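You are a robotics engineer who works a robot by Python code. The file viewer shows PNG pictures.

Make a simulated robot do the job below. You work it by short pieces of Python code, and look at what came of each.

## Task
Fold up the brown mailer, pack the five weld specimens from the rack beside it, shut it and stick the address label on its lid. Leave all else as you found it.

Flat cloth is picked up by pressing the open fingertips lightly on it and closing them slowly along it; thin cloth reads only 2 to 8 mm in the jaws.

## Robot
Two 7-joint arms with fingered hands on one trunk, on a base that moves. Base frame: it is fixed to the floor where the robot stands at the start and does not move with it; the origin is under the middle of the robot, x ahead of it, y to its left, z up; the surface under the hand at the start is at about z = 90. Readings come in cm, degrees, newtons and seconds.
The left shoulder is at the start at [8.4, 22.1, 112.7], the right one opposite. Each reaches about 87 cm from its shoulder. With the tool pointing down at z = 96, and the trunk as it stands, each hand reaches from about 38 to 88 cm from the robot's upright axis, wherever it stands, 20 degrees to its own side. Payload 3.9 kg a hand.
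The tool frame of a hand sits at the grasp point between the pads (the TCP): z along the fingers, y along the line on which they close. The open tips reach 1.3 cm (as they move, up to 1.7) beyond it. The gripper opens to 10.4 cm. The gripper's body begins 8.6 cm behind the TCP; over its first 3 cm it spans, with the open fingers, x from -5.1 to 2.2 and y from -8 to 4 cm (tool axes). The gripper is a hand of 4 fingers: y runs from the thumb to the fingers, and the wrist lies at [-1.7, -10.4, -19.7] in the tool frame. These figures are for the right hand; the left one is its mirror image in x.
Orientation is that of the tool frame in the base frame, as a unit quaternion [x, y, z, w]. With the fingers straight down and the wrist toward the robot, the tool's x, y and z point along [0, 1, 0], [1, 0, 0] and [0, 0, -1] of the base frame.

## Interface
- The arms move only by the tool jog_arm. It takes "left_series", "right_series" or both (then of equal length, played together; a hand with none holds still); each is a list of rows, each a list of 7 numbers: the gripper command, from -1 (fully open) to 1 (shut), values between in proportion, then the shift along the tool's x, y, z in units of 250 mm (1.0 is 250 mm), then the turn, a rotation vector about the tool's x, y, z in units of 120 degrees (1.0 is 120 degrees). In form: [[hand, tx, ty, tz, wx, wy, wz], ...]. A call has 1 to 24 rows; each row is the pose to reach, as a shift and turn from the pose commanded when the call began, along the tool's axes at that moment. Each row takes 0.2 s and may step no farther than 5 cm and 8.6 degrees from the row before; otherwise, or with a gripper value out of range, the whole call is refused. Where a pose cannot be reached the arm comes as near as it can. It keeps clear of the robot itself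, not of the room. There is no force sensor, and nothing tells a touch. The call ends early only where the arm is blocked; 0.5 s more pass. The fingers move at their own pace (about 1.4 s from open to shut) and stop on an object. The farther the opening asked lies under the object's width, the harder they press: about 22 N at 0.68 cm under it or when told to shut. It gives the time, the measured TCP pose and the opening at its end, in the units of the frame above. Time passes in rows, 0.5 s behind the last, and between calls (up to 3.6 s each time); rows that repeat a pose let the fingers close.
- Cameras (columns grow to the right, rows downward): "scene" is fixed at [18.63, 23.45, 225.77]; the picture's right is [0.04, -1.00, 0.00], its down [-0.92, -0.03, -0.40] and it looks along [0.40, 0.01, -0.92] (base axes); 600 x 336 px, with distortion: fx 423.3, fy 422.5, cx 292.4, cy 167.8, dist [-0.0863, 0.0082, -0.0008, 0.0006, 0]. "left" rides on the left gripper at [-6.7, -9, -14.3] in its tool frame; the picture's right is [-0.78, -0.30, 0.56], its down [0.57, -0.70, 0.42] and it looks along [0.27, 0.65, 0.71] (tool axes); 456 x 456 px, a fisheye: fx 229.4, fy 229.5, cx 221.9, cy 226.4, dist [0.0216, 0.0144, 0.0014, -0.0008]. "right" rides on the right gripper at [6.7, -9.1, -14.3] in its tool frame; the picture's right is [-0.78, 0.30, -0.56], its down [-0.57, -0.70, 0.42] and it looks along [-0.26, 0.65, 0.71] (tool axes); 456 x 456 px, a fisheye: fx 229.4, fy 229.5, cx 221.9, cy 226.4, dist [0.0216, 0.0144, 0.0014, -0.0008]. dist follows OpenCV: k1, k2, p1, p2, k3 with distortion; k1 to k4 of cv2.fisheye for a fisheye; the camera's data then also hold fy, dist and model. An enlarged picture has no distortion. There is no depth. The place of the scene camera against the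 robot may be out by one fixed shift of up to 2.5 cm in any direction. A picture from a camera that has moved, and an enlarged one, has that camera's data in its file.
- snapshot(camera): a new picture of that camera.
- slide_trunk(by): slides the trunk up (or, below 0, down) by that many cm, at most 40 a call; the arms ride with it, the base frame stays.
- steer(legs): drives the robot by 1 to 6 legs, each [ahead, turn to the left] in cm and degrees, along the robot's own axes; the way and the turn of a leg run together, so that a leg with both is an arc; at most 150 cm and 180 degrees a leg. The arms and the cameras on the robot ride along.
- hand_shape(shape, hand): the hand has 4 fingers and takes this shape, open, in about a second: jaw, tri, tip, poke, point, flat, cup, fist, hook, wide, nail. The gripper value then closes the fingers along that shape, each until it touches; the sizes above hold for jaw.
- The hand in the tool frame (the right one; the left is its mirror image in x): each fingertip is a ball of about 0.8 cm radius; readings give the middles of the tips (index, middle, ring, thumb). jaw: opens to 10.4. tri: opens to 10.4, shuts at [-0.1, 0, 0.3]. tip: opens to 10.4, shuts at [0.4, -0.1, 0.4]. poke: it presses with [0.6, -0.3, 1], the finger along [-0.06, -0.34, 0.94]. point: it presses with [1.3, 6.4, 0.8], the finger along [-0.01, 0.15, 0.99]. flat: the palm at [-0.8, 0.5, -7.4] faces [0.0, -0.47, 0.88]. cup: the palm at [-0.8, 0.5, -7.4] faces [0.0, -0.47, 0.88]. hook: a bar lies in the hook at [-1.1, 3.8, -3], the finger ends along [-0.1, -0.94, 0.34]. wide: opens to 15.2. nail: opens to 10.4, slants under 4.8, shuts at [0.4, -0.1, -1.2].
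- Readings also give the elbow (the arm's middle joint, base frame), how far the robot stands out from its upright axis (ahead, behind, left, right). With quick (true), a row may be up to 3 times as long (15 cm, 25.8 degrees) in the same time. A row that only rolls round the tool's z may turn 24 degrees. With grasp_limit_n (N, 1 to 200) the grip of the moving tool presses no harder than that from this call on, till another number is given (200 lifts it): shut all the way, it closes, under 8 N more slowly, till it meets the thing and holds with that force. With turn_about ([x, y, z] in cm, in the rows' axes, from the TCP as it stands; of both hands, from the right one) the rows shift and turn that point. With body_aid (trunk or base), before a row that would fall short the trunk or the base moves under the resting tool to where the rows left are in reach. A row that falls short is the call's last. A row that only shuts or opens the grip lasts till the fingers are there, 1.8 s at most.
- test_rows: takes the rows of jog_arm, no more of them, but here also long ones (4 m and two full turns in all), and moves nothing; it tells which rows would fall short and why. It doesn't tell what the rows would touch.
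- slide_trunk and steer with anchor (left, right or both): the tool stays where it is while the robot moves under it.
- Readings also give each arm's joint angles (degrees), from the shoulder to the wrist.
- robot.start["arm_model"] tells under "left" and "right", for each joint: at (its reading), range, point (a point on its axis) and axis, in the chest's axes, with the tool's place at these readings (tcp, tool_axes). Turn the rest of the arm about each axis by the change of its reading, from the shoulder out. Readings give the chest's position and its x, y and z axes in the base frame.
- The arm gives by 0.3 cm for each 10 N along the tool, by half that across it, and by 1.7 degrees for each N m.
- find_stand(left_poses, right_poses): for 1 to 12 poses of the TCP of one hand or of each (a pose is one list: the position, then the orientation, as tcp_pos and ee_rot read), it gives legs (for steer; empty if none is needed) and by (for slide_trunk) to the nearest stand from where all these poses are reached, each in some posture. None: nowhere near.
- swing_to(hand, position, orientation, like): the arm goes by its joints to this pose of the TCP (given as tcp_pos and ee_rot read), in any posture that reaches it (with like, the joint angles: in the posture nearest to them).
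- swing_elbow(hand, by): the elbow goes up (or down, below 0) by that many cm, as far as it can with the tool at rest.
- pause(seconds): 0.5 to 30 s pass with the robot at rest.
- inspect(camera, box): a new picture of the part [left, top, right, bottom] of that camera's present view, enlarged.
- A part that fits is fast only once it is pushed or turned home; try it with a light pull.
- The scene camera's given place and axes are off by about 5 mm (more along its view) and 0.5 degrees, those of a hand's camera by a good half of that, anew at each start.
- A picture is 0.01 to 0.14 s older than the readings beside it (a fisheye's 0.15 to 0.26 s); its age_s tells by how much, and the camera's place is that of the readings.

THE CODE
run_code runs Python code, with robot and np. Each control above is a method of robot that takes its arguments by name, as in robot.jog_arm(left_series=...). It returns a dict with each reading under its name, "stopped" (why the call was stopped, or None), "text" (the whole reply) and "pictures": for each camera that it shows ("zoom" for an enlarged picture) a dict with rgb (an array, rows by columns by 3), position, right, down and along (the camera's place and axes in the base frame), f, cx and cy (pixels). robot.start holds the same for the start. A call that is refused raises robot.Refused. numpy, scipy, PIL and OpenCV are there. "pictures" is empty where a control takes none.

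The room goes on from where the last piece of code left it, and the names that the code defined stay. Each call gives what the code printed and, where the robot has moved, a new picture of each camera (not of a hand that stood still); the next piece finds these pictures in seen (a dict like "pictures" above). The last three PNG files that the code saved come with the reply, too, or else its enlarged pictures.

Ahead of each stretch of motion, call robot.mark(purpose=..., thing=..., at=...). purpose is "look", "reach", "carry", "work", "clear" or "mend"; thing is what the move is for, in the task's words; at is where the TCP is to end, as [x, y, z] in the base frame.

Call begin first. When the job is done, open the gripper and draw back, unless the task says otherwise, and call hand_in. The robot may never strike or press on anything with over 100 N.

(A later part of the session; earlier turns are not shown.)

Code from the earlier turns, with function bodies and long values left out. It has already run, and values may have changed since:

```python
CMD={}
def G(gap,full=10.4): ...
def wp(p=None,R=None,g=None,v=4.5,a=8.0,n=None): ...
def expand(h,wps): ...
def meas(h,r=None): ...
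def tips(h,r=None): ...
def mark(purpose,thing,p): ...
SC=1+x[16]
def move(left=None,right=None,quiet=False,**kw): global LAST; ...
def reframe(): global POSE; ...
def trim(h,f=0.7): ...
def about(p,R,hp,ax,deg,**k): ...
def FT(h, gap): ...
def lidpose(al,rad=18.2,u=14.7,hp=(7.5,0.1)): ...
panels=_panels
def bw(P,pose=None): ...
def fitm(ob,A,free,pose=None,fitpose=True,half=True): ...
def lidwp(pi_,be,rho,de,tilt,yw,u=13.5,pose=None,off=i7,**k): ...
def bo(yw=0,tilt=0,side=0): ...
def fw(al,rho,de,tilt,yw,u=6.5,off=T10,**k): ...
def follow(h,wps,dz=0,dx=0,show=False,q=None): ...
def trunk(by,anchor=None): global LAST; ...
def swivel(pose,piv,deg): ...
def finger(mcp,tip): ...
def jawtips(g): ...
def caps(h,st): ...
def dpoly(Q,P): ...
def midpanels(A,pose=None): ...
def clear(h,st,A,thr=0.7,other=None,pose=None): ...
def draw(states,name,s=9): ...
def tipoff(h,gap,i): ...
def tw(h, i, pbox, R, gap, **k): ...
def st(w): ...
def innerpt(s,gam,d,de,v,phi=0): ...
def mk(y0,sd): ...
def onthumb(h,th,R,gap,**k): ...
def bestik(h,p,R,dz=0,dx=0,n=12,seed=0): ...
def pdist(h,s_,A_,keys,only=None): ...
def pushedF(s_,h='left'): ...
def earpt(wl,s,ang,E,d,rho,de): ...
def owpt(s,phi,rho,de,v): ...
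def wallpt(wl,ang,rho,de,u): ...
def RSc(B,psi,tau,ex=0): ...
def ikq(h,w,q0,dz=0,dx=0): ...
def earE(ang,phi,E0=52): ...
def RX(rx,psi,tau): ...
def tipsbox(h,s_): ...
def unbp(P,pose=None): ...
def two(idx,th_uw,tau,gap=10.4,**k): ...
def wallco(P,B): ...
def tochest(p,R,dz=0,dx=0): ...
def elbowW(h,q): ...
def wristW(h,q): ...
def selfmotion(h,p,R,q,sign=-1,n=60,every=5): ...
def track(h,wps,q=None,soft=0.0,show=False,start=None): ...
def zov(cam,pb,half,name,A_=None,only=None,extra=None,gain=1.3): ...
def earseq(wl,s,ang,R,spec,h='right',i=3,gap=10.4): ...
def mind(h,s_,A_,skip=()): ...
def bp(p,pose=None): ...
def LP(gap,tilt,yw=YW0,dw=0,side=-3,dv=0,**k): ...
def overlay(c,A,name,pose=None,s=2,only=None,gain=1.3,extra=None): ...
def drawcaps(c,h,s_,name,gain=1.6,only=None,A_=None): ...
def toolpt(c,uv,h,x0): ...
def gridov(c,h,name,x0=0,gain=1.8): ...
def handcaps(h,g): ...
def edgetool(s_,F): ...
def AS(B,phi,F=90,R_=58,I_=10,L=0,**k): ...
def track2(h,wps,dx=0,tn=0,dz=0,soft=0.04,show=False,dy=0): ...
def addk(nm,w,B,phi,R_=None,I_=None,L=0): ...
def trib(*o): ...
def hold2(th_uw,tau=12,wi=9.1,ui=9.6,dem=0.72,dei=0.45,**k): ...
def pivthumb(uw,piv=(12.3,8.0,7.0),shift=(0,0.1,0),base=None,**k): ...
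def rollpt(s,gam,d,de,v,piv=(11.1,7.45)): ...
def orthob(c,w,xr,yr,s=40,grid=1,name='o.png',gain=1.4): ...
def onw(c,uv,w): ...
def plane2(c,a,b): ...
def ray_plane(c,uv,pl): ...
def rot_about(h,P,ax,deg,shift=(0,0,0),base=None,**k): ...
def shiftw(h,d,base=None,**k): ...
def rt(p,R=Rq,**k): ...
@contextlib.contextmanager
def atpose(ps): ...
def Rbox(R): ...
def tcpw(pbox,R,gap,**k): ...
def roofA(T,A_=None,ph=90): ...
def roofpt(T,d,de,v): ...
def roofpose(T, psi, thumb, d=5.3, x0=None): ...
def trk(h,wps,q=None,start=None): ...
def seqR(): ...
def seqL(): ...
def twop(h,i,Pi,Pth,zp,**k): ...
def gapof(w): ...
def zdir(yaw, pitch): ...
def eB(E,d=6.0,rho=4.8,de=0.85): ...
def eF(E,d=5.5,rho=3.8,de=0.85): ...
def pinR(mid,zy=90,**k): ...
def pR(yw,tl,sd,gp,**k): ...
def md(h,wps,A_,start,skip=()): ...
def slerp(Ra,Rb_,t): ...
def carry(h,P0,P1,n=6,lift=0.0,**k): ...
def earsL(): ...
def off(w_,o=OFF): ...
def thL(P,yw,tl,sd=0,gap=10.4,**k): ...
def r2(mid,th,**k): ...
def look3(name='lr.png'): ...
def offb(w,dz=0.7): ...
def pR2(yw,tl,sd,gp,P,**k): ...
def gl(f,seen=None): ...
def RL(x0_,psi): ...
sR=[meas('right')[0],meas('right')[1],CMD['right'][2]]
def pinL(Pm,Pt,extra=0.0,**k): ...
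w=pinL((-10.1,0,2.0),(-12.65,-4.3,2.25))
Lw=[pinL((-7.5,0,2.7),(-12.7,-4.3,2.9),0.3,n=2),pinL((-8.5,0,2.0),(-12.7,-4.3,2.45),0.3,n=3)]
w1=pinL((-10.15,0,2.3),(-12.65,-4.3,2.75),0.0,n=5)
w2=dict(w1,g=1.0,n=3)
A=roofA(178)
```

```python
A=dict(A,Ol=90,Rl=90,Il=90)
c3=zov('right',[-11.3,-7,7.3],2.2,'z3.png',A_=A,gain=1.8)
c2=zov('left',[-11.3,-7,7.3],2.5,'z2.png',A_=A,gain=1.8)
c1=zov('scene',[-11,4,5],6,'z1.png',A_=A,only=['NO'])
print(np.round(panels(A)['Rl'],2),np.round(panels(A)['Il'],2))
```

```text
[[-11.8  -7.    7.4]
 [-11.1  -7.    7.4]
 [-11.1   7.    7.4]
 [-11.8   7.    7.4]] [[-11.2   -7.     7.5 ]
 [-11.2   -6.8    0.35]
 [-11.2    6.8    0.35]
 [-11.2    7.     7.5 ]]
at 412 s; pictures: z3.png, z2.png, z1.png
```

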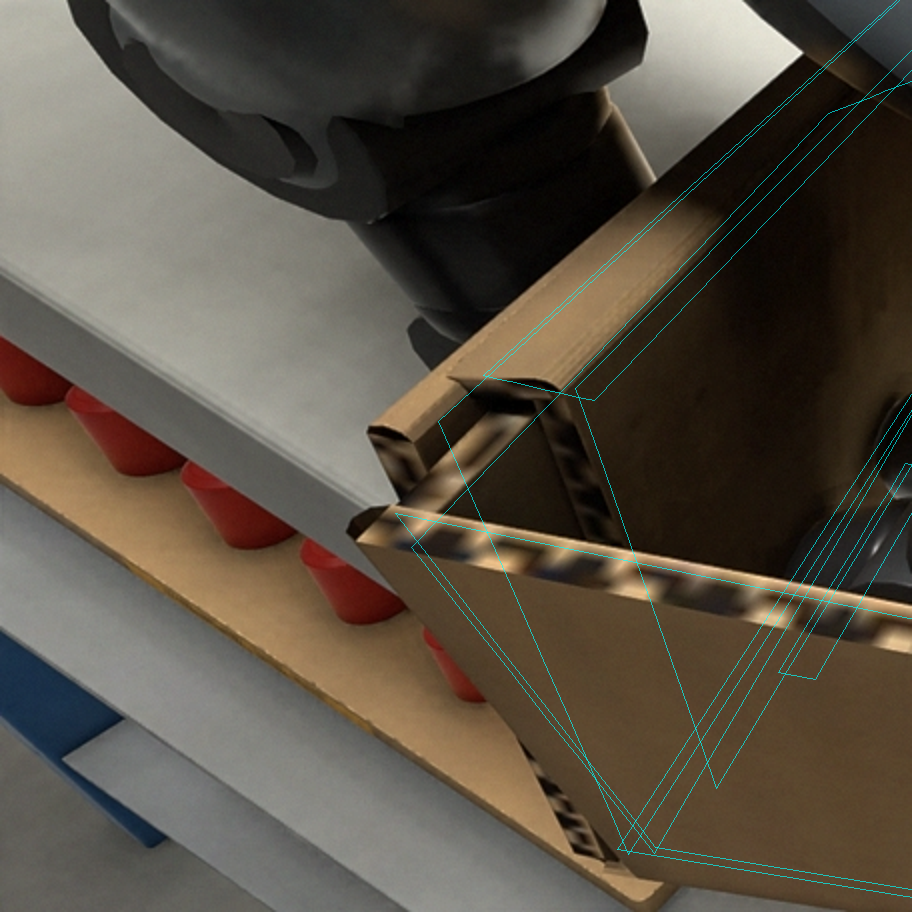

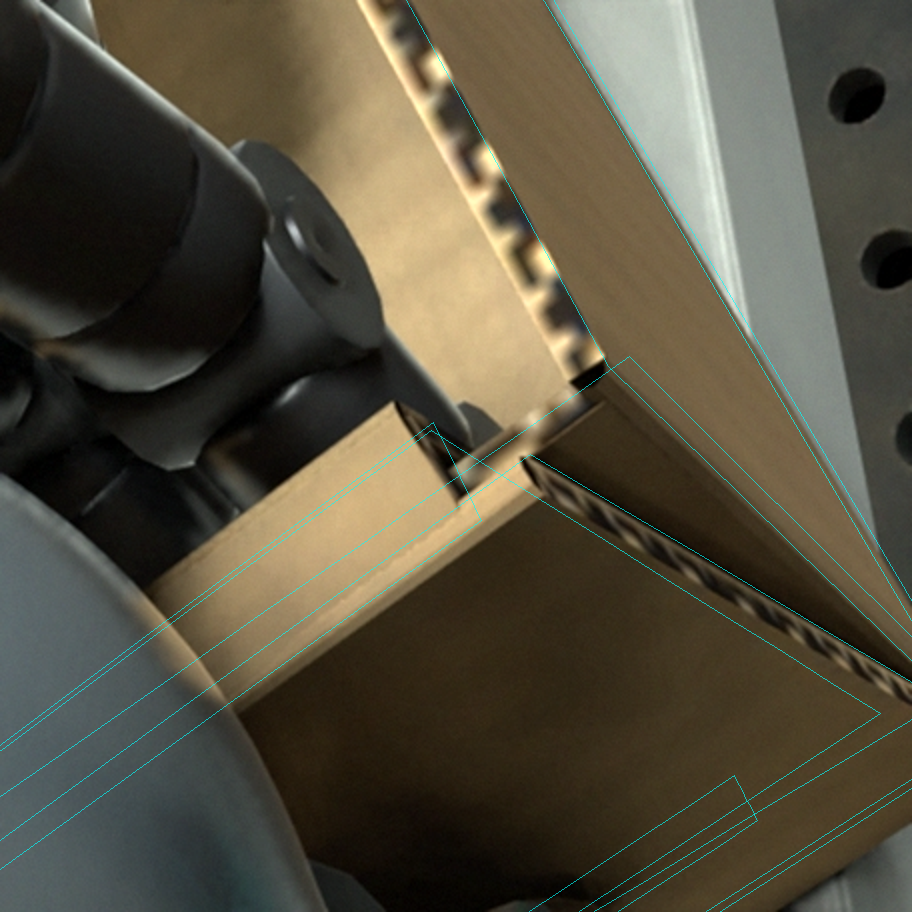

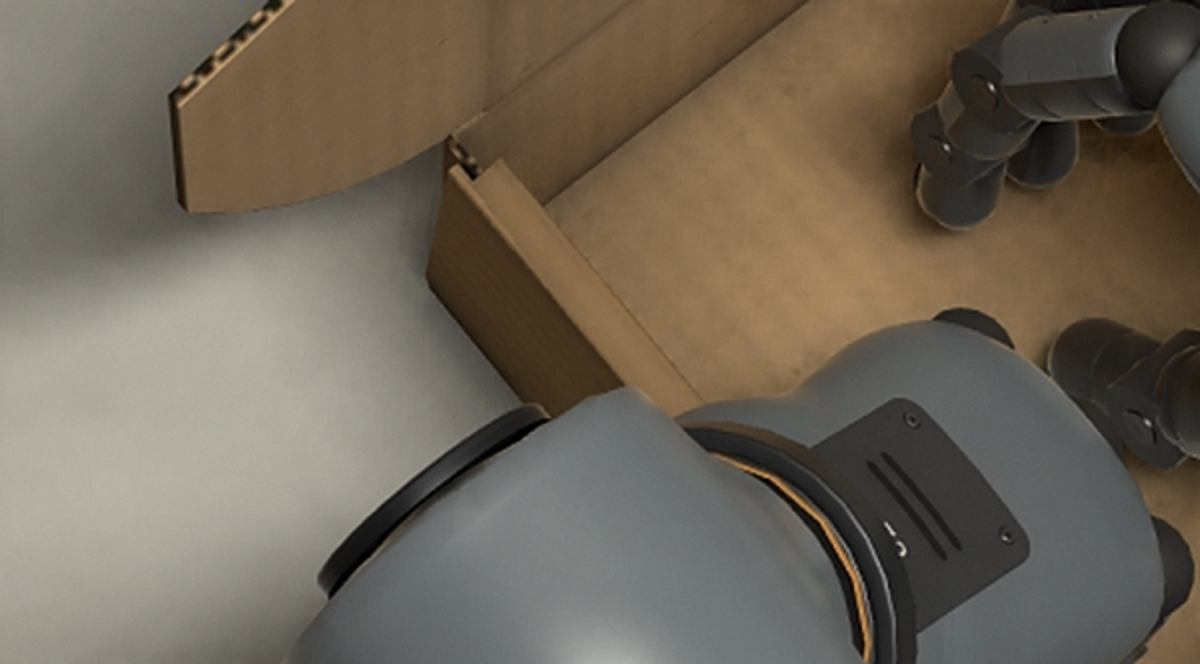

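```python
w=shiftw('left',(0.1,0,-0.9),n=4)
print(np.round(tipsbox('left',st(w)),2).tolist())
mark('work','brown mailer: press the left inner wall down into its slots',w['p'])
move([w,dict(w,n=1)],None)
print(np.round([unbp(t) for t in tips('left')],2))
c3=zov('right',[-11.3,-7,7.3],2.2,'z3.png',A_=A,gain=1.8)
c2=zov('left',[-11.3,-7,7.3],2.5,'z2.png',A_=A,gain=1.8)
c1=zov('scene',[-11,4,5],6,'z1.png',A_=A,only=['NO'])
```

```text
[[-10.55, -4.99, 1.47], [-10.55, -3.21, 1.45], [-10.49, -1.32, 1.86], [-12.1, -4.3, 1.79]]
t 413.3
 left p[ 3.75 -2.39  2.7 ] err[-0.26 -0.02  0.71] rot[ 0.72 -0.05  0.06] gap 1.03 q[40, 10, -65, 100, 40, -73, 0]
    tool tips [[-0.71, 0.97, 0.2], [1.11, 0.97, 0.16], [3.0, 1.15, -0.12], [0.09, -1.07, 0.26]]
    box tips [[4.86, -2.76, 2.36], [4.29, -1.04, 2.42], [3.89, 0.82, 2.7], [2.69, -2.66, 2.59]]
 right p[10.29  4.86  2.1 ] err[0.05 0.38 0.96] rot[ 0.5   0.1  -0.32] gap 2.53 q[14, 90, -66, 117, -48, -23, 149]
    tool tips [[0.87, 1.94, 0.43], [-1.11, 1.88, 0.47], [-3.13, 2.01, 0.01], [0.02, -1.96, 0.35]]
    box tips [[9.1, 6.63, 2.49], [10.92, 6.98, 1.77], [12.93, 7.43, 1.55], [10.38, 3.04, 1.3]]
[[-10.6   -4.93   2.34]
 [-10.6   -3.13   2.4 ]
 [-10.39  -1.26   2.67]
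 [-12.62  -4.15   2.57]]
at 413 s; pictures: scene, right, left, z3.png, z2.png, z1.png
```

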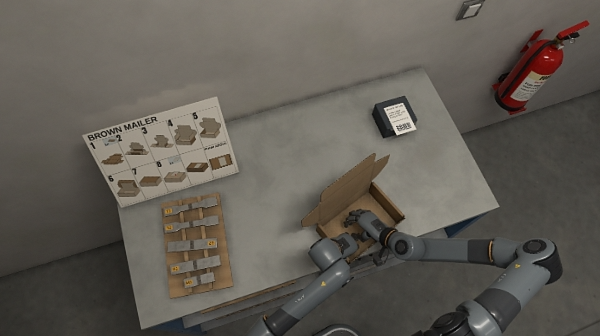

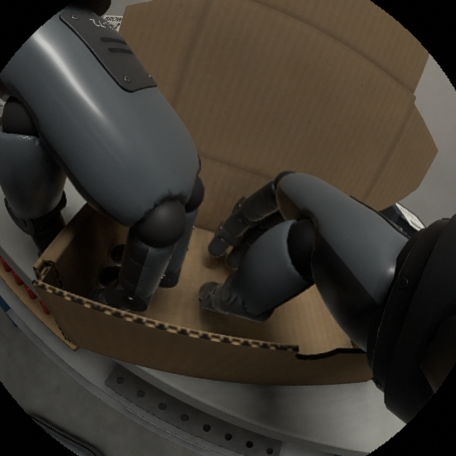

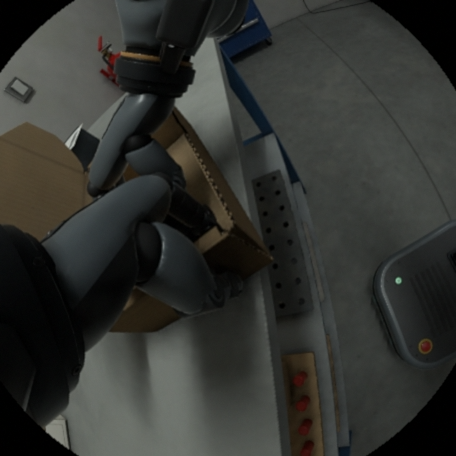

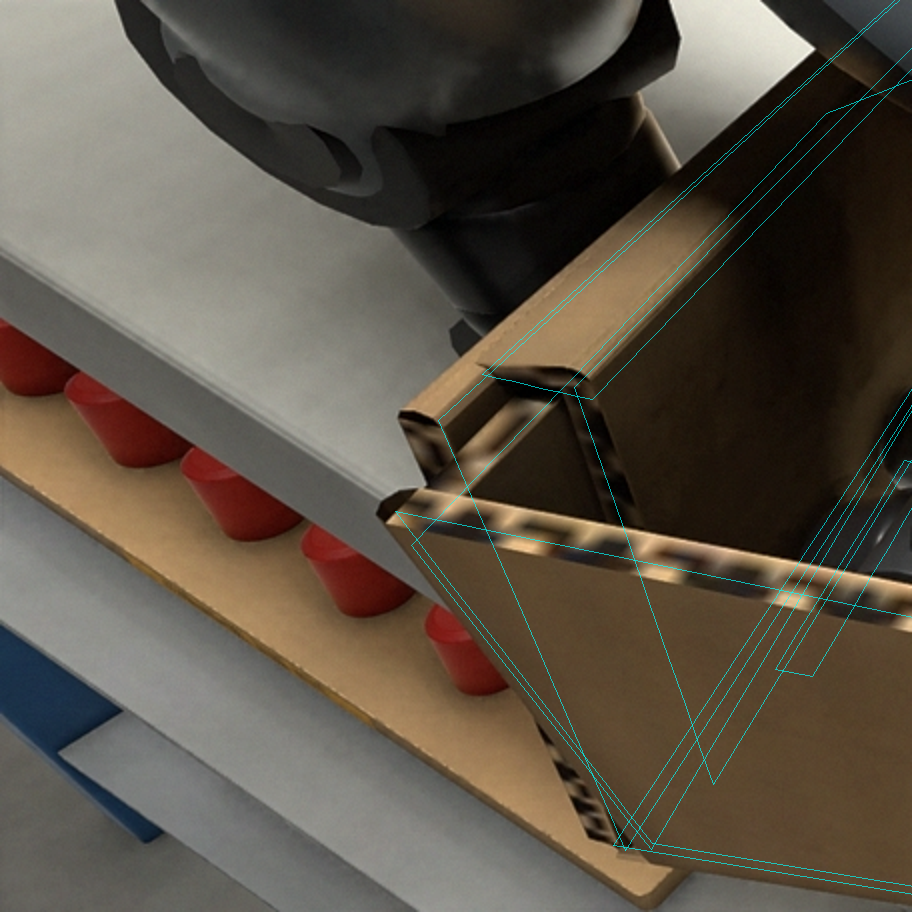

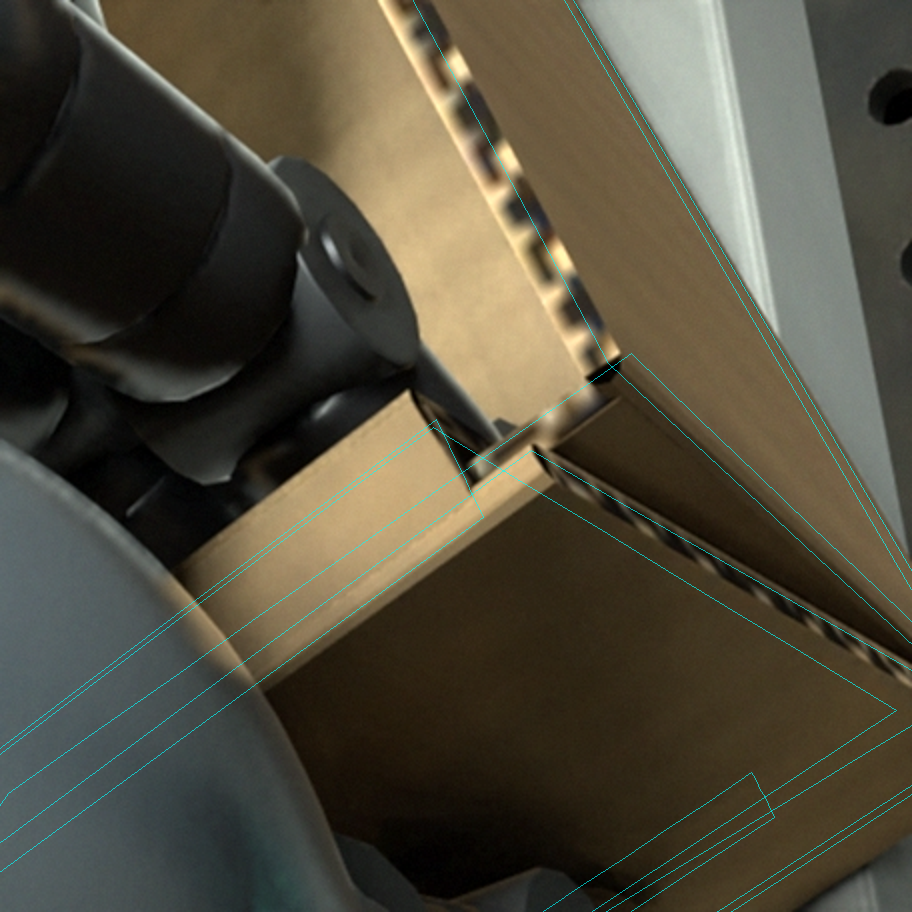

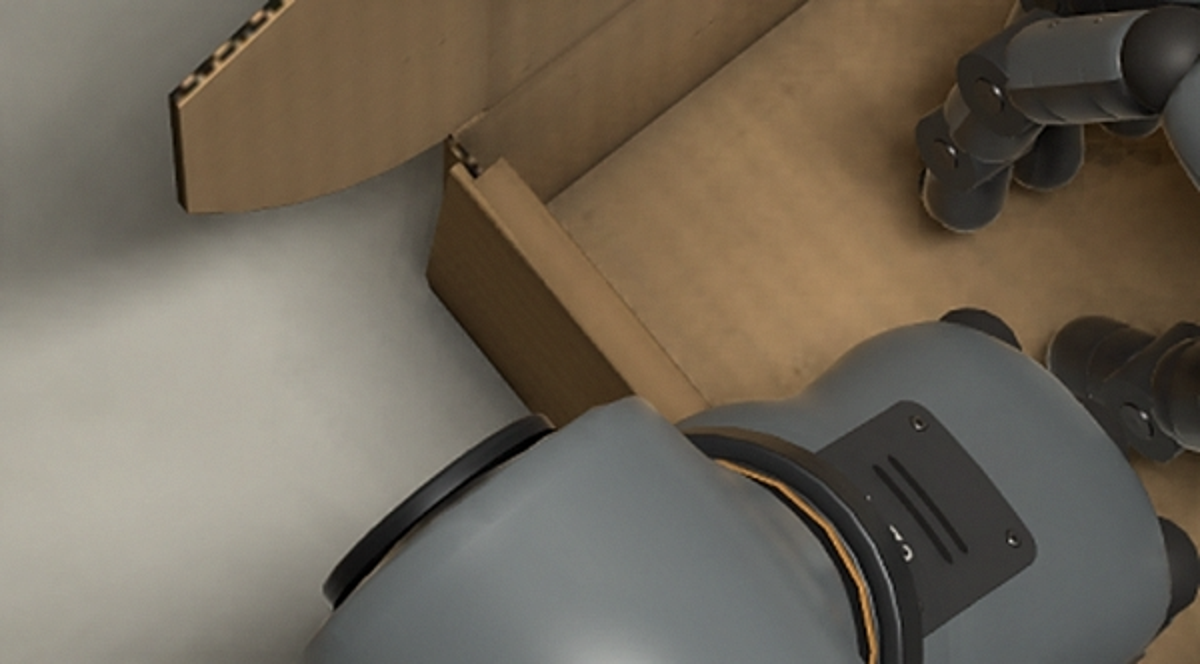

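```python
for nm,a,b in [('bridge inner',(410,391),(580,369)),('bridge outer',(472,493),(478,364)),('outer wall top out',(549,479),(400,412)),('outer wall top in',(533,448),(432,414)),('front top',(590,378),(412,491))]:
    print(nm,trib((c2,a),(c3,b)))
c4=zov('right',[11.3,-7,7.3],3,'z3.png',A_=A,gain=1.8)
c5=zov('scene',[11,0,5],6,'z1.png',A_=A,only=['NO'])
c6=zov('right',[-11,2,0.5],4,'z2.png',A_=A,gain=2.5,only=['NO'])
```

```text
bridge inner (array([-11.09,  -7.05,   7.78]), [0.02, 0.02])
bridge outer (array([-11.75,  -7.06,   7.59]), [0.01, 0.01])
outer wall top out (array([-11.91,  -7.47,   7.51]), [0.01, 0.01])
outer wall top in (array([-11.72,  -7.47,   7.56]), [0.02, 0.02])
front top (array([-11.51,  -7.91,   7.44]), [0.01, 0.01])
at 413 s; pictures: z3.png, z1.png, z2.png
```

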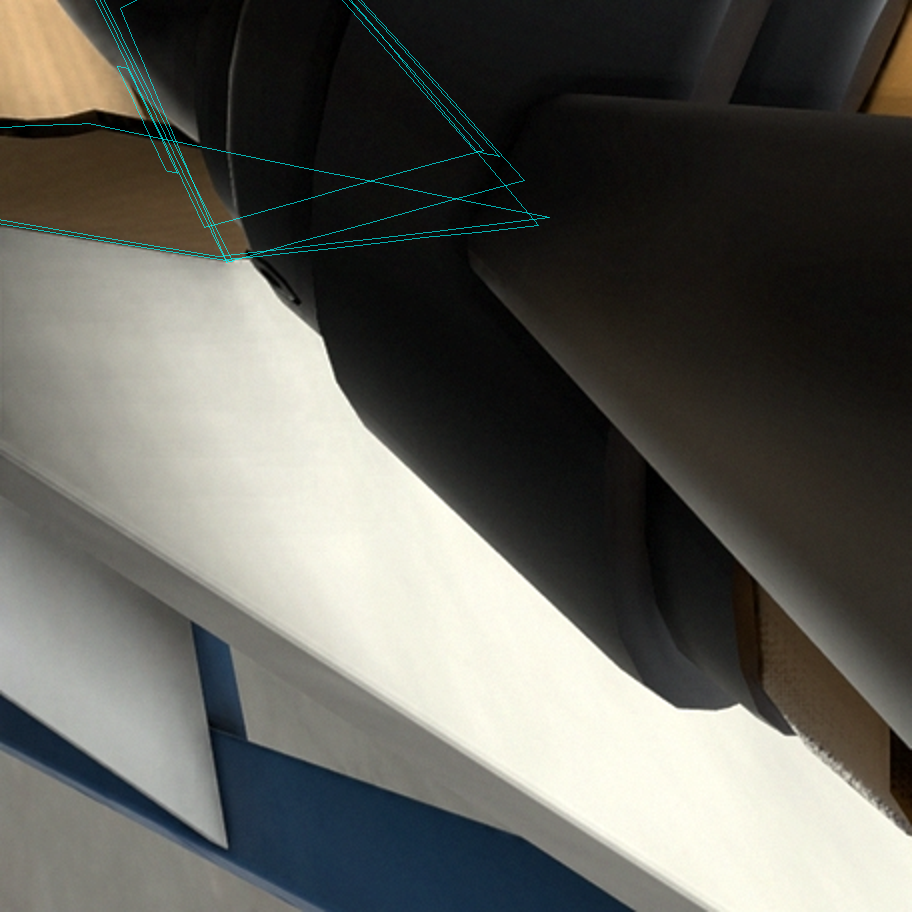

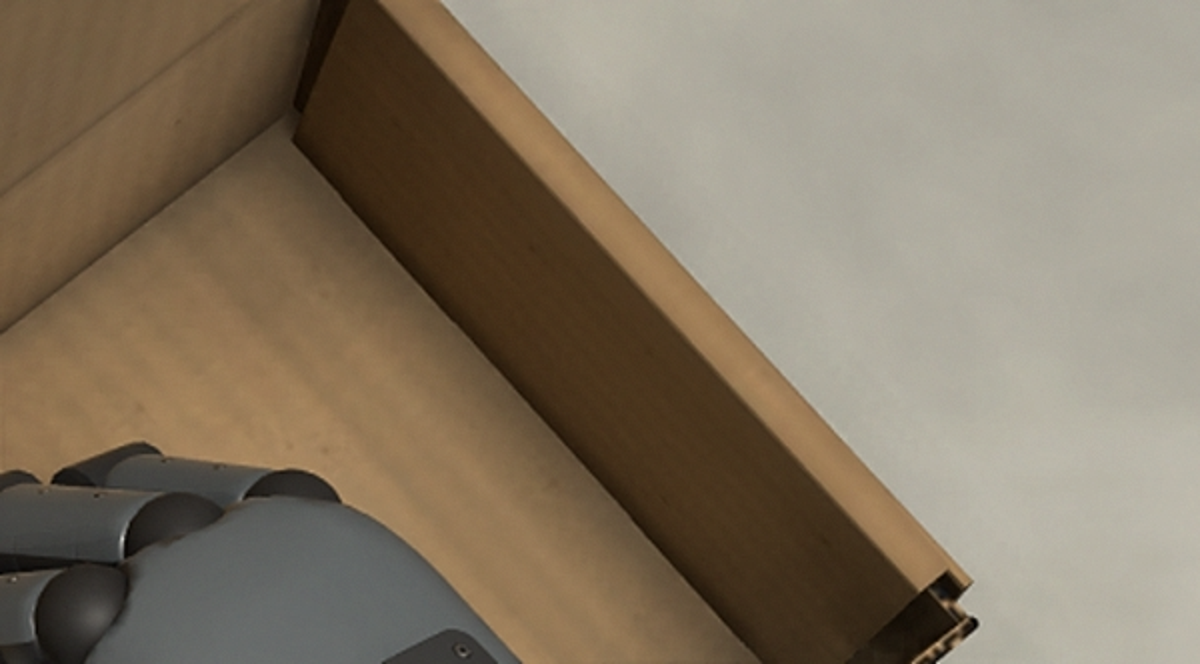

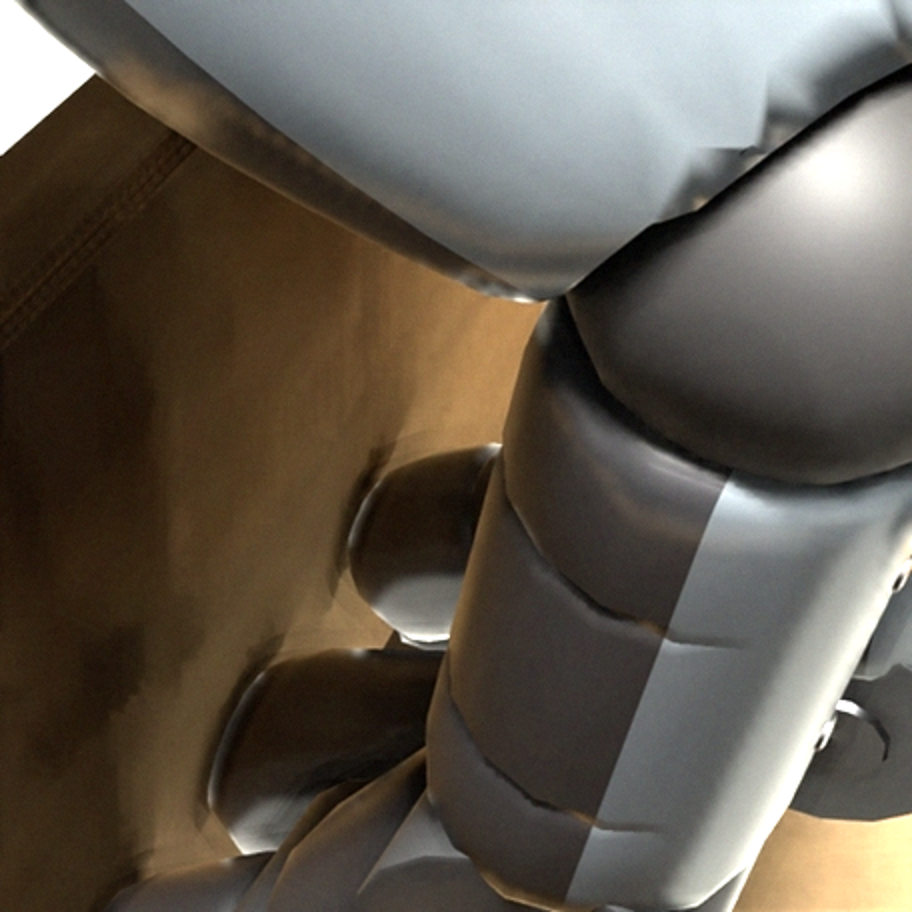

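```python
A=dict(A,Ol=90,Rl=75,Il=105)
sL=[meas('left')[0],meas('left')[1],G(0.6)]
best=[]
for yw in (66,72,78,84):
  for tl in (15,25,35,45):
    for sd in (-10,0,10):
      for vv in (4.0,4.6):
        w=tw('right',1,(-11.25,vv,8.6),bo(yw,tl,sd),2.4); s_=st(w)
        dmin=9;who=''
        for n,a,b,r in caps('right',s_):
            Q=np.linspace(a,b,7)
            for n2,a2,b2,r2 in caps('left',sL):
                d=np.linalg.norm(Q[:,None]-np.linspace(a2,b2,7)[None],axis=2).min()-r-r2
                if d<dmin: dmin,who=d,n+'/'+n2
        m=mind('right',s_,A,skip=[(a,b) for a in('midT','idxT','ringT') for b in('Rl','Il','Ol','EBl')])
        best.append((round(min(dmin,m[0]),2),yw,tl,sd,vv,round(dmin,2),who,m))
best.sort(key=lambda x:-x[0])
for b in best[:12]: print(b)
```

```text
(0.98, 78, 35, 0, 4.0, np.float64(0.99), 'idxP/palm', (0.98, 'ringM/Dl'))
(0.9, 78, 25, 0, 4.0, np.float64(1.13), 'idxP/palm', (0.9, 'ringM/Dl'))
(np.float64(0.87), 78, 45, 0, 4.0, np.float64(0.87), 'idxP/palm', (1.05, 'ringM/L'))
(0.85, 84, 35, 0, 4.0, np.float64(1.02), 'idxP/palm', (0.85, 'wrist/L'))
(0.84, 84, 25, 0, 4.0, np.float64(1.11), 'idxP/palm', (0.84, 'wrist/L'))
(0.78, 84, 45, 0, 4.0, np.float64(0.96), 'idxP/palm', (0.78, 'wrist/L'))
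(0.76, 84, 15, 0, 4.0, np.float64(1.17), 'idxP/palm', (0.76, 'wrist/T'))
(0.73, 78, 15, 0, 4.0, np.float64(0.98), 'thI/palm', (0.73, 'ringP/Dl'))
(0.66, 72, 25, -10, 4.6, np.float64(0.77), 'idxP/palm', (0.66, 'ringM/Dl'))
(np.float64(0.66), 72, 25, 0, 4.0, np.float64(0.66), 'thI/ringP', (0.89, 'ringP/Dl'))
(0.62, 78, 35, -10, 4.6, np.float64(0.74), 'idxP/palm', (0.62, 'ringT/L'))
(0.61, 66, 45, 0, 4.6, np.float64(0.68), 'thM/ringP', (0.61, 'ringM/L'))
at 413 s; pictures: none, as the robot has not moved
```

```python
def dother(h,s_,so):
    dmin=9;who=''
    for n,a,b,r in caps(h,s_):
        Q=np.linspace(a,b,7)
        for n2,a2,b2,r2 in caps('left' if h=='right' else 'right',so):
            d=np.linalg.norm(Q[:,None]-np.linspace(a2,b2,7)[None],axis=2).min()-r-r2
            if d<dmin: dmin,who=round(float(d),2),n+'/'+n2
    return dmin,who
Rw=[tw('right',1,(-1.0,2.4,3.8),bo(0,12,16),2.4,n=2),tw('right',1,(-0.8,3.2,8),bo(28,15,8),2.4),tw('right',1,(-4.5,4.0,11),bo(62,22,2),2.4),tw('right',1,(-9.6,4.1,10.4),bo(78,25,0),2.4,n=3),tw('right',1,(-11.1,4.1,9.2),bo(78,25,0),2.4,n=2),tw('right',1,(-11.1,4.1,8.0),bo(78,25,0),2.4,n=3)]
for s_ in expand('right',Rw):
    print(np.round(tipsbox('right',s_)[1],1),dother('right',s_,sL),mind('right',s_,A))
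print(track2('right',Rw))
```

```text
[-1.5  2.2  2.3] (3.16, 'thI/midP') (0.88, 'thT/base')
[-1.   2.4  3.8] (3.65, 'thT/ringP') (2.42, 'thT/base')
[-0.9  2.6  4.9] (3.95, 'thT/ringP') (2.31, 'ringP/L')
[-0.9  2.9  5.9] (4.16, 'idxT/ringP') (1.91, 'ringP/L')
[-0.8  3.   7. ] (4.3, 'idxT/ringP') (1.6, 'ringP/L')
[-0.8  3.2  8. ] (4.42, 'idxT/palm') (1.36, 'ringP/L')
[-1.6  3.4  8.6] (3.81, 'idxT/palm') (1.11, 'ringP/L')
[-2.3  3.6  9.2] (3.28, 'idxT/palm') (0.94, 'ringP/L')
[-3.   3.8  9.8] (2.83, 'idxT/palm') (0.83, 'ringP/L')
[-3.8  3.9 10.4] (2.49, 'idxT/palm') (0.79, 'ringP/L')
[-4.5  4.  11. ] (2.28, 'idxT/palm') (0.82, 'ringP/L')
[-6.2  4.  10.8] (1.51, 'idxT/palm') (0.81, 'ringP/L')
[-7.9  4.1 10.6] (1.27, 'idxT/palm') (0.84, 'ringP/L')
[-9.6  4.1 10.4] (1.36, 'idxM/palm') (0.89, 'ringP/L')
[-10.4   4.1   9.8] (1.39, 'idxM/palm') (0.86, 'ringP/L')
[-11.1   4.1   9.2] (1.21, 'thI/palm') (0.61, 'midT/Rl')
[-11.1   4.1   8.8] (1.28, 'idxP/palm') (0.21, 'midT/Il')
[-11.1   4.1   8.4] (1.18, 'idxP/palm') (-0.19, 'midT/Il')
[-11.1   4.1   8. ] (1.11, 'idxP/palm') (-0.6, 'midT/Rl')
[27, 26, 25, 28, 31, 34, 36, 38, 41, 43, 46, 49, 51, 52, 48, 49, 50, 50, 51, 51]
at 413 s; pictures: none, as the robot has not moved
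```

```python
mark('work','brown mailer: press the top of the left inner wall down',Rw[-1]['p'])
move(None,Rw)
print(np.round([unbp(t) for t in tips('right')],2));print(np.round([unbp(t) for t in tips('left')],2))
c2=zov('left',[-11.3,-7,7.3],2.5,'z2.png',A_=A,gain=1.8)
c1=zov('scene',[-8,2,5],10,'z1.png',A_=A,only=['NO'])
c3=zov('right',[-11,0,3],8,'z3.png',A_=A,only=['NO'],gain=2)
```

```text
t 417.6
 left p[ 4.02 -2.16  2.54] err[0.01 0.21 0.55] rot[ 0.83 -0.06 -0.1 ] gap 1.07 q[40, 10, -65, 100, 40, -73, 0]
    tool tips [[-0.77, 1.1, 0.27], [1.11, 1.14, 0.22], [3.0, 1.15, -0.12], [0.08, -1.04, 0.18]]
    box tips [[5.26, -2.56, 2.11], [4.71, -0.76, 2.18], [4.17, 1.05, 2.54], [3.0, -2.42, 2.51]]
 right p[3.64 4.74 8.22] err[ 0.05 -0.1   0.62] rot[ 0.6   0.61 -0.14] gap 2.67 q[13, 60, -29, 88, -54, 66, 86]
    tool tips [[0.87, 1.94, 0.43], [-1.05, 2.03, 0.33], [-3.13, 2.01, 0.01], [0.02, -2.14, 0.32]]
    box tips [[1.81, 3.66, 8.66], [1.56, 5.56, 8.81], [1.48, 7.64, 9.11], [5.42, 4.94, 7.01]]
[[-11.44   2.07   8.59]
 [-11.08   3.93   8.74]
 [-10.49   5.92   9.04]
 [ -7.64   2.13   6.95]]
[[-10.16  -4.87   2.09]
 [-10.11  -3.     2.16]
 [-10.05  -1.13   2.52]
 [-12.25  -4.02   2.49]]
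at 418 s; pictures: scene, right, z2.png, z1.png, z3.png
```

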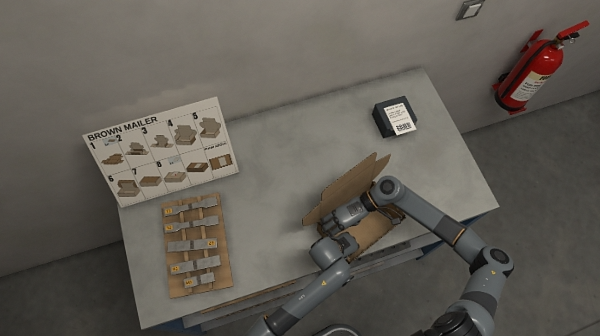

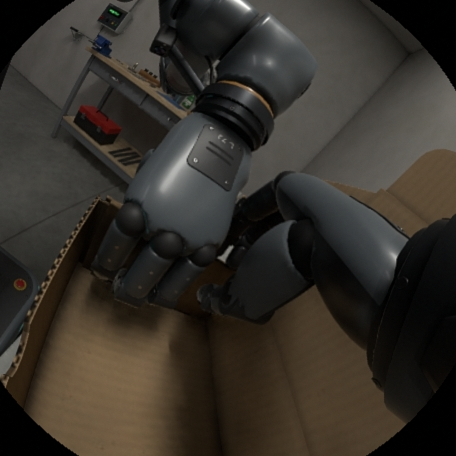

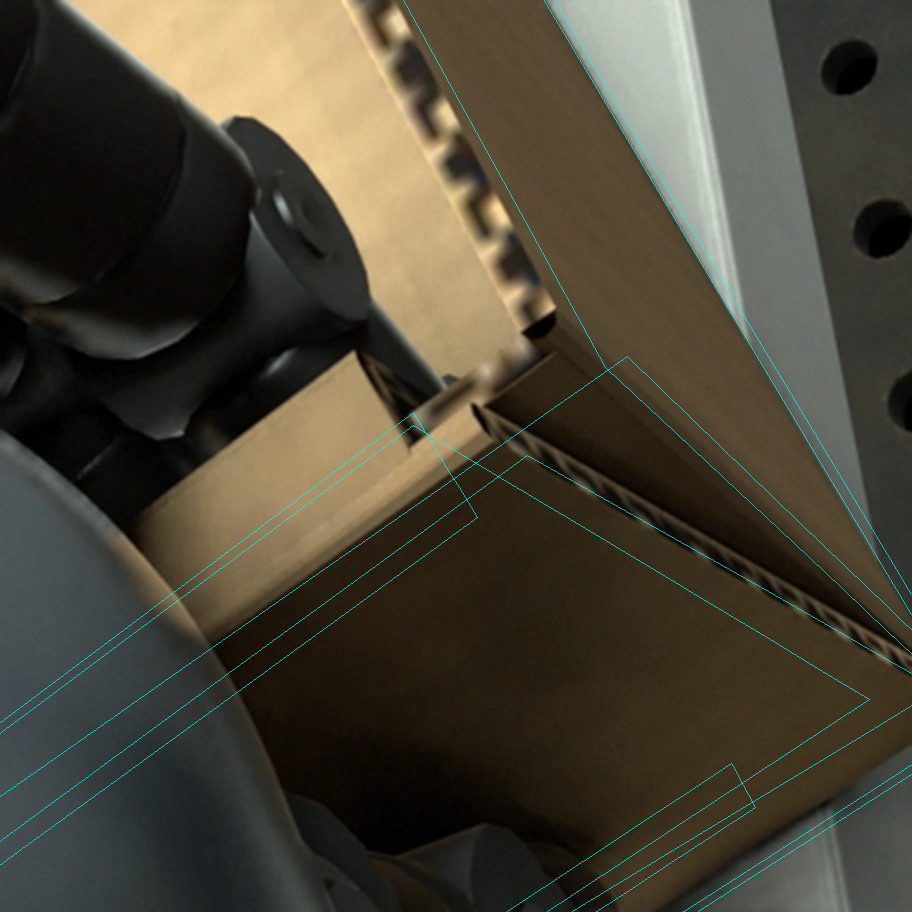

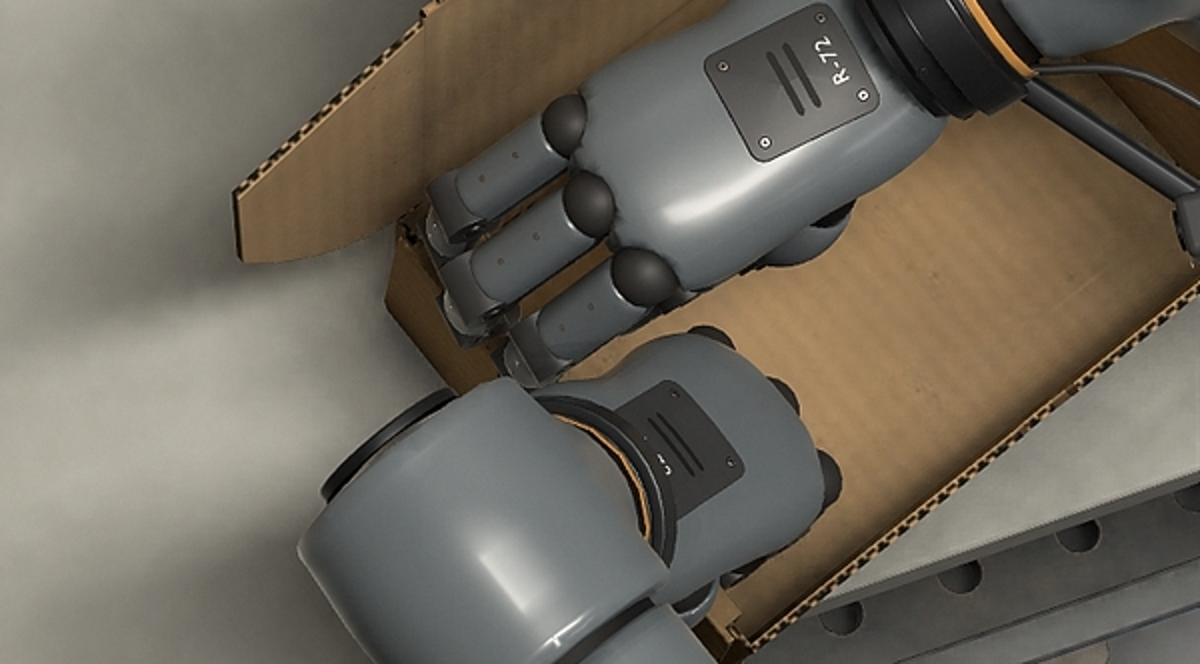

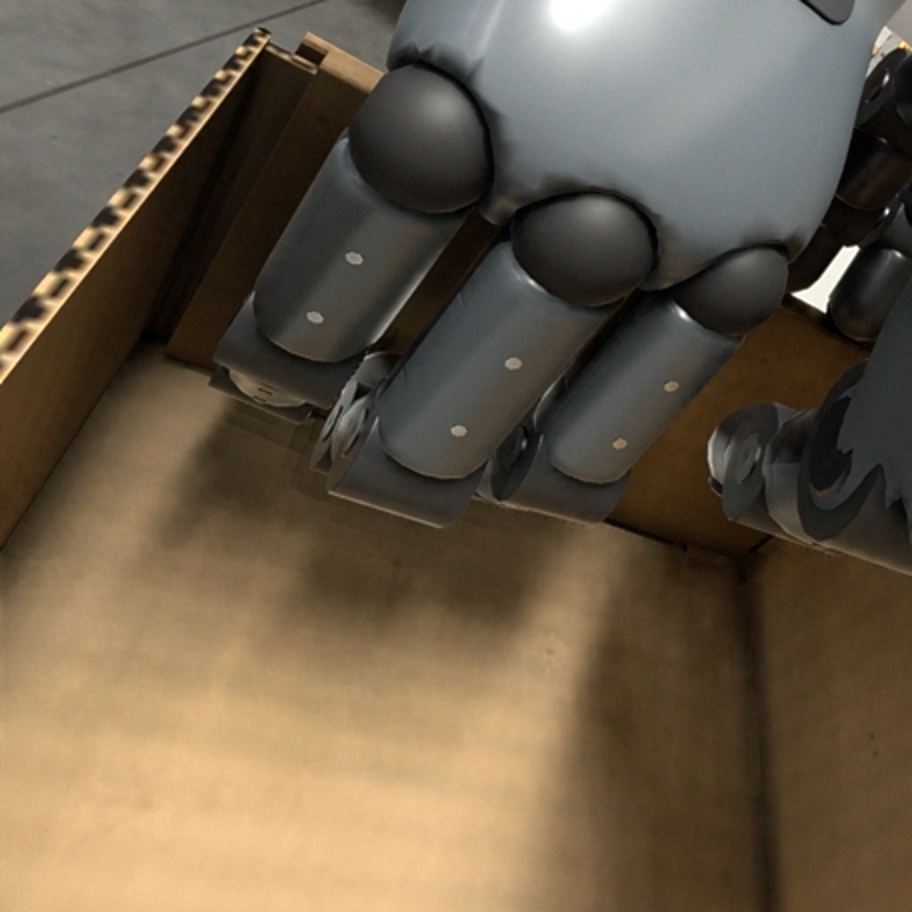

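```python
p_,R_,g_=CMD['left']
Lw=[wp(p_+[0,0,0.15],R_,G(0.8),n=1),wp(p_+[0,0,0.15],R_,G(0.8),n=2),wp(p_+[0,0,0.15],R_,G(1.2),n=1),wp(p_+[0,0,0.15],R_,G(1.2),n=1)]
Rw=[shiftw('right',(0,0,-0.2),n=3)]
mark('work','brown mailer: seat the left tabs in their slots',Lw[-1]['p'])
move(Lw,Rw)
print(np.round([unbp(t) for t in tips('right')],2));print(np.round([unbp(t) for t in tips('left')],2))
c2=zov('left',[-11.0,-7,7.3],2.5,'z2.png',A_=A,gain=1.8,only=['NO'])
c1=zov('right',[-11.0,-7,7.3],2.5,'z1.png',A_=A,gain=1.8,only=['NO'])
c3=zov('right',[-11,0,3],8,'z3.png',A_=A,only=['NO'],gain=2)
```

```text
t 419.1
 left p[ 3.98 -2.25  2.26] err[-0.04  0.12  0.12] rot[ 0.38  0.3  -0.04] gap 1.19 q[40, 10, -65, 100, 40, -73, 0]
    tool tips [[-0.72, 1.24, 0.31], [1.07, 1.21, 0.21], [3.01, 1.16, -0.09], [0.08, -1.18, 0.17]]
    box tips [[5.33, -2.56, 1.77], [4.74, -0.87, 1.88], [4.12, 0.97, 2.2], [2.82, -2.56, 2.26]]
 right p[3.62 4.76 8.13] err[ 0.04 -0.08  0.73] rot[0.56 0.98 0.  ] gap 2.59 q[13, 59, -29, 88, -54, 66, 86]
    tool tips [[0.87, 1.94, 0.43], [-1.13, 2.05, 0.43], [-3.13, 2.01, 0.01], [0.02, -2.14, 0.32]]
    box tips [[1.8, 3.67, 8.58], [1.47, 5.64, 8.65], [1.46, 7.65, 9.04], [5.4, 4.96, 6.91]]
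[[-11.44   2.08   8.51]
 [-11.13   4.04   8.58]
 [-10.5    5.93   8.96]
 [ -7.66   2.16   6.85]]
[[-10.1   -4.89   1.75]
 [-10.12  -3.11   1.87]
 [-10.12  -1.19   2.19]
 [-12.46  -4.1    2.25]]
at 419 s; pictures: scene, left, z2.png, z1.png, z3.png
```

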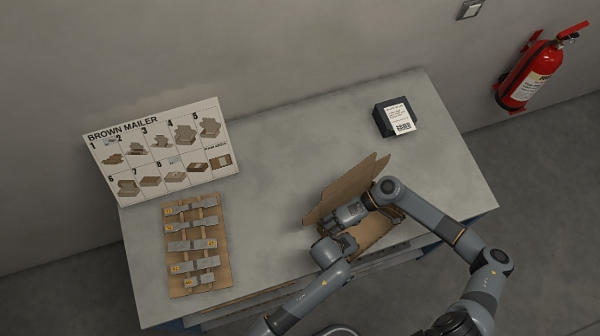

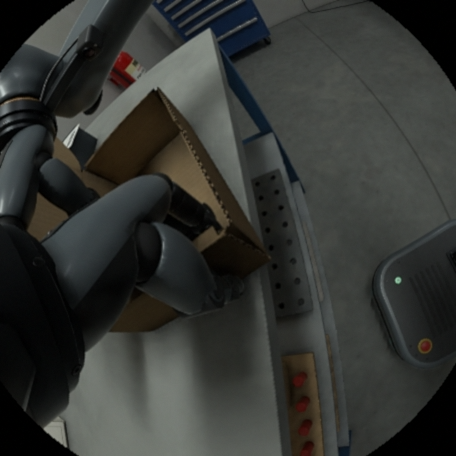

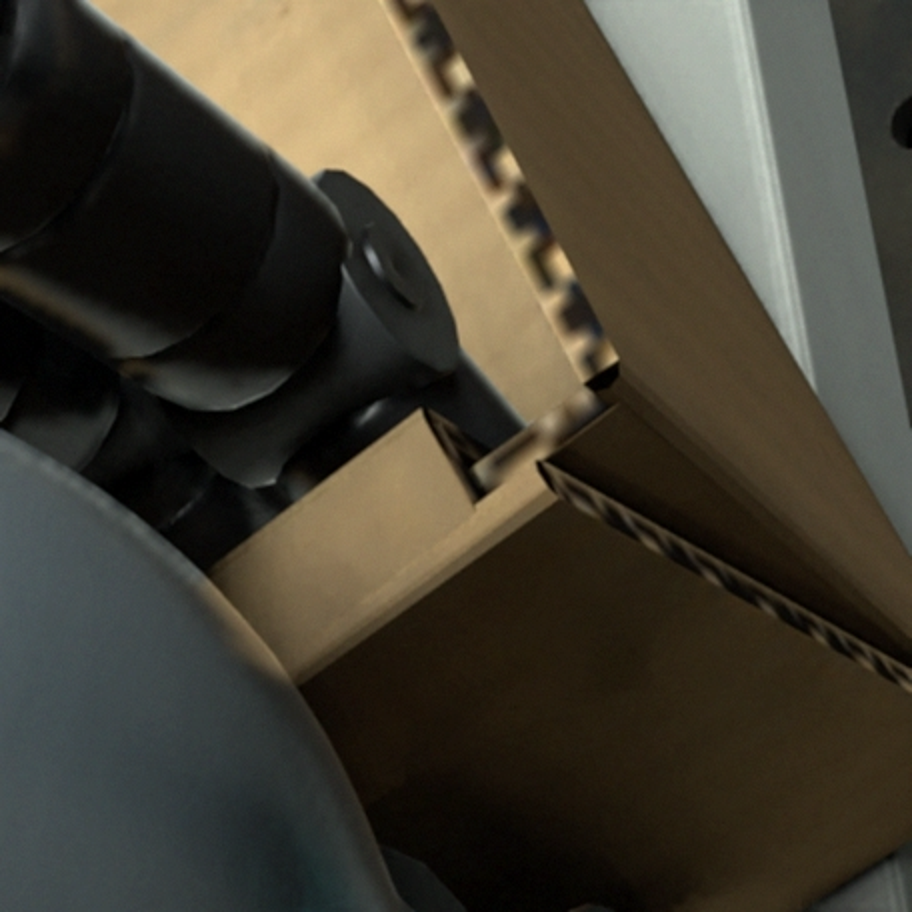

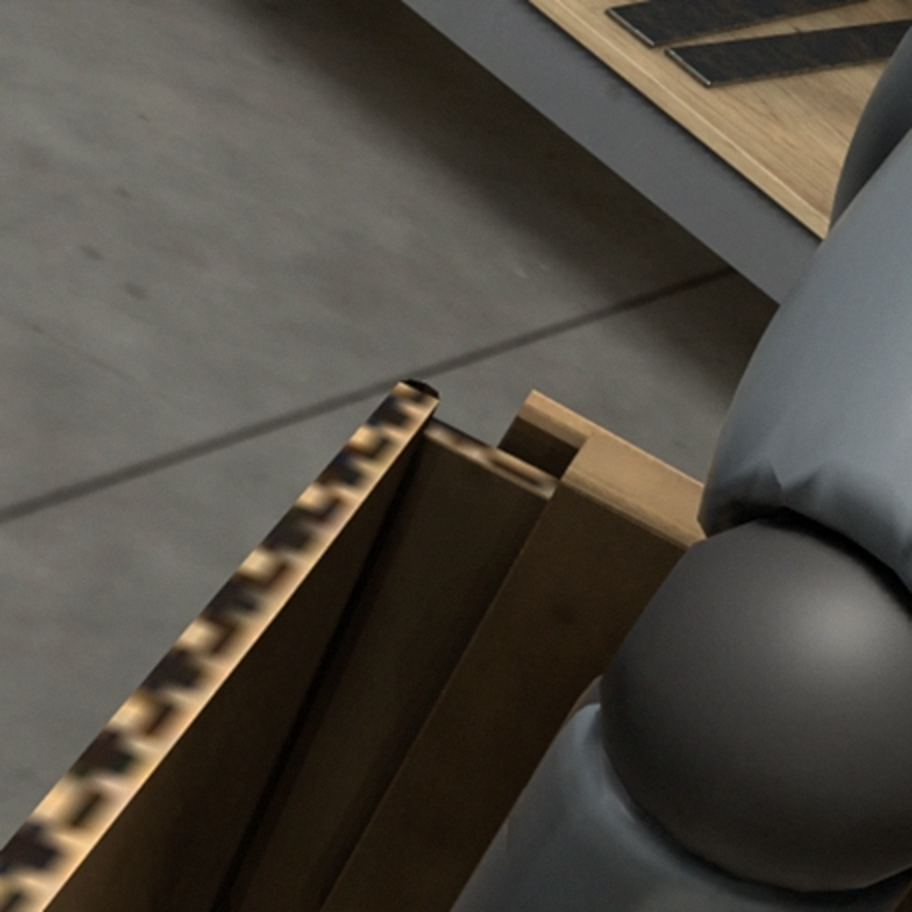

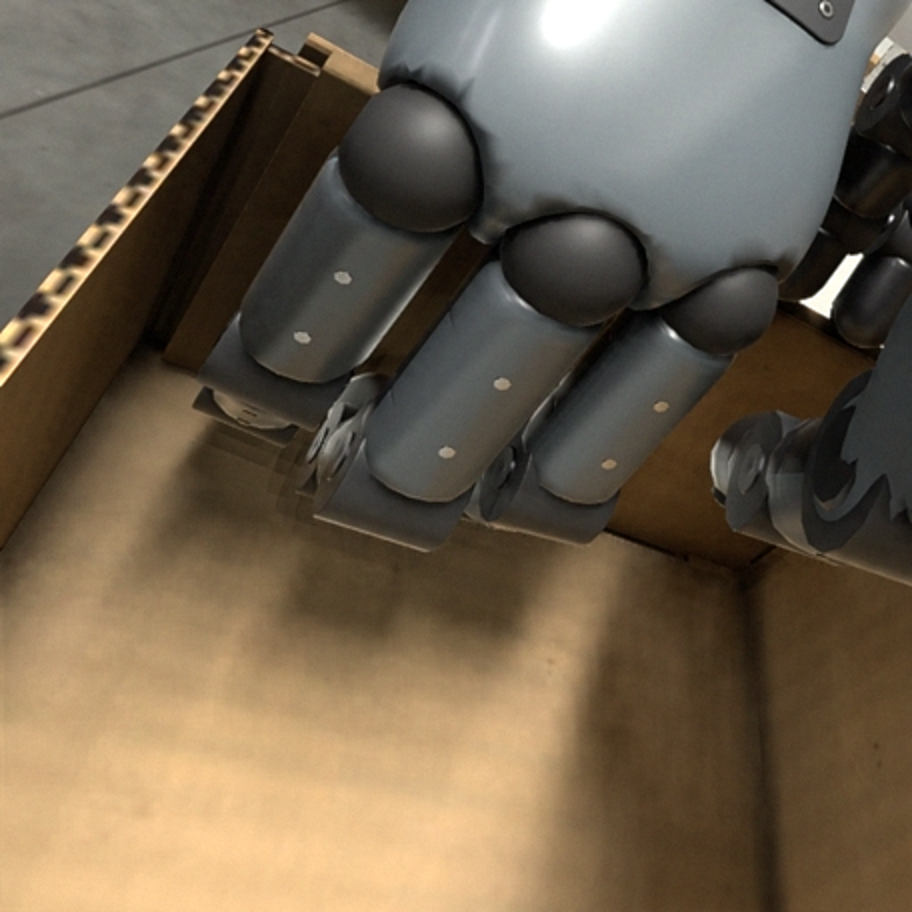

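```python
for nm,a,b in [('bridge inner',(423,410),(563,478)),('bridge outer',(476,505),(590,435)),('outer wall top out',(553,492),(533,391)),('front top',(587,381),(437,400))]:
    print(nm,trib((c2,a),(c1,b)))
c3=zov('right',[-10.7,4,0.3],2.5,'z3.png',A_=A,only=['NO'],gain=3)
```

```text
bridge inner (array([-10.8 ,  -6.86,   7.59]), [0.16, 0.16])
bridge outer (array([-11.48,  -6.88,   7.55]), [0.18, 0.18])
outer wall top out (array([-11.69,  -7.3 ,   7.51]), [0.17, 0.17])
front top (array([-11.2 ,  -7.73,   7.42]), [0.17, 0.17])
at 419 s; pictures: z3.png
```

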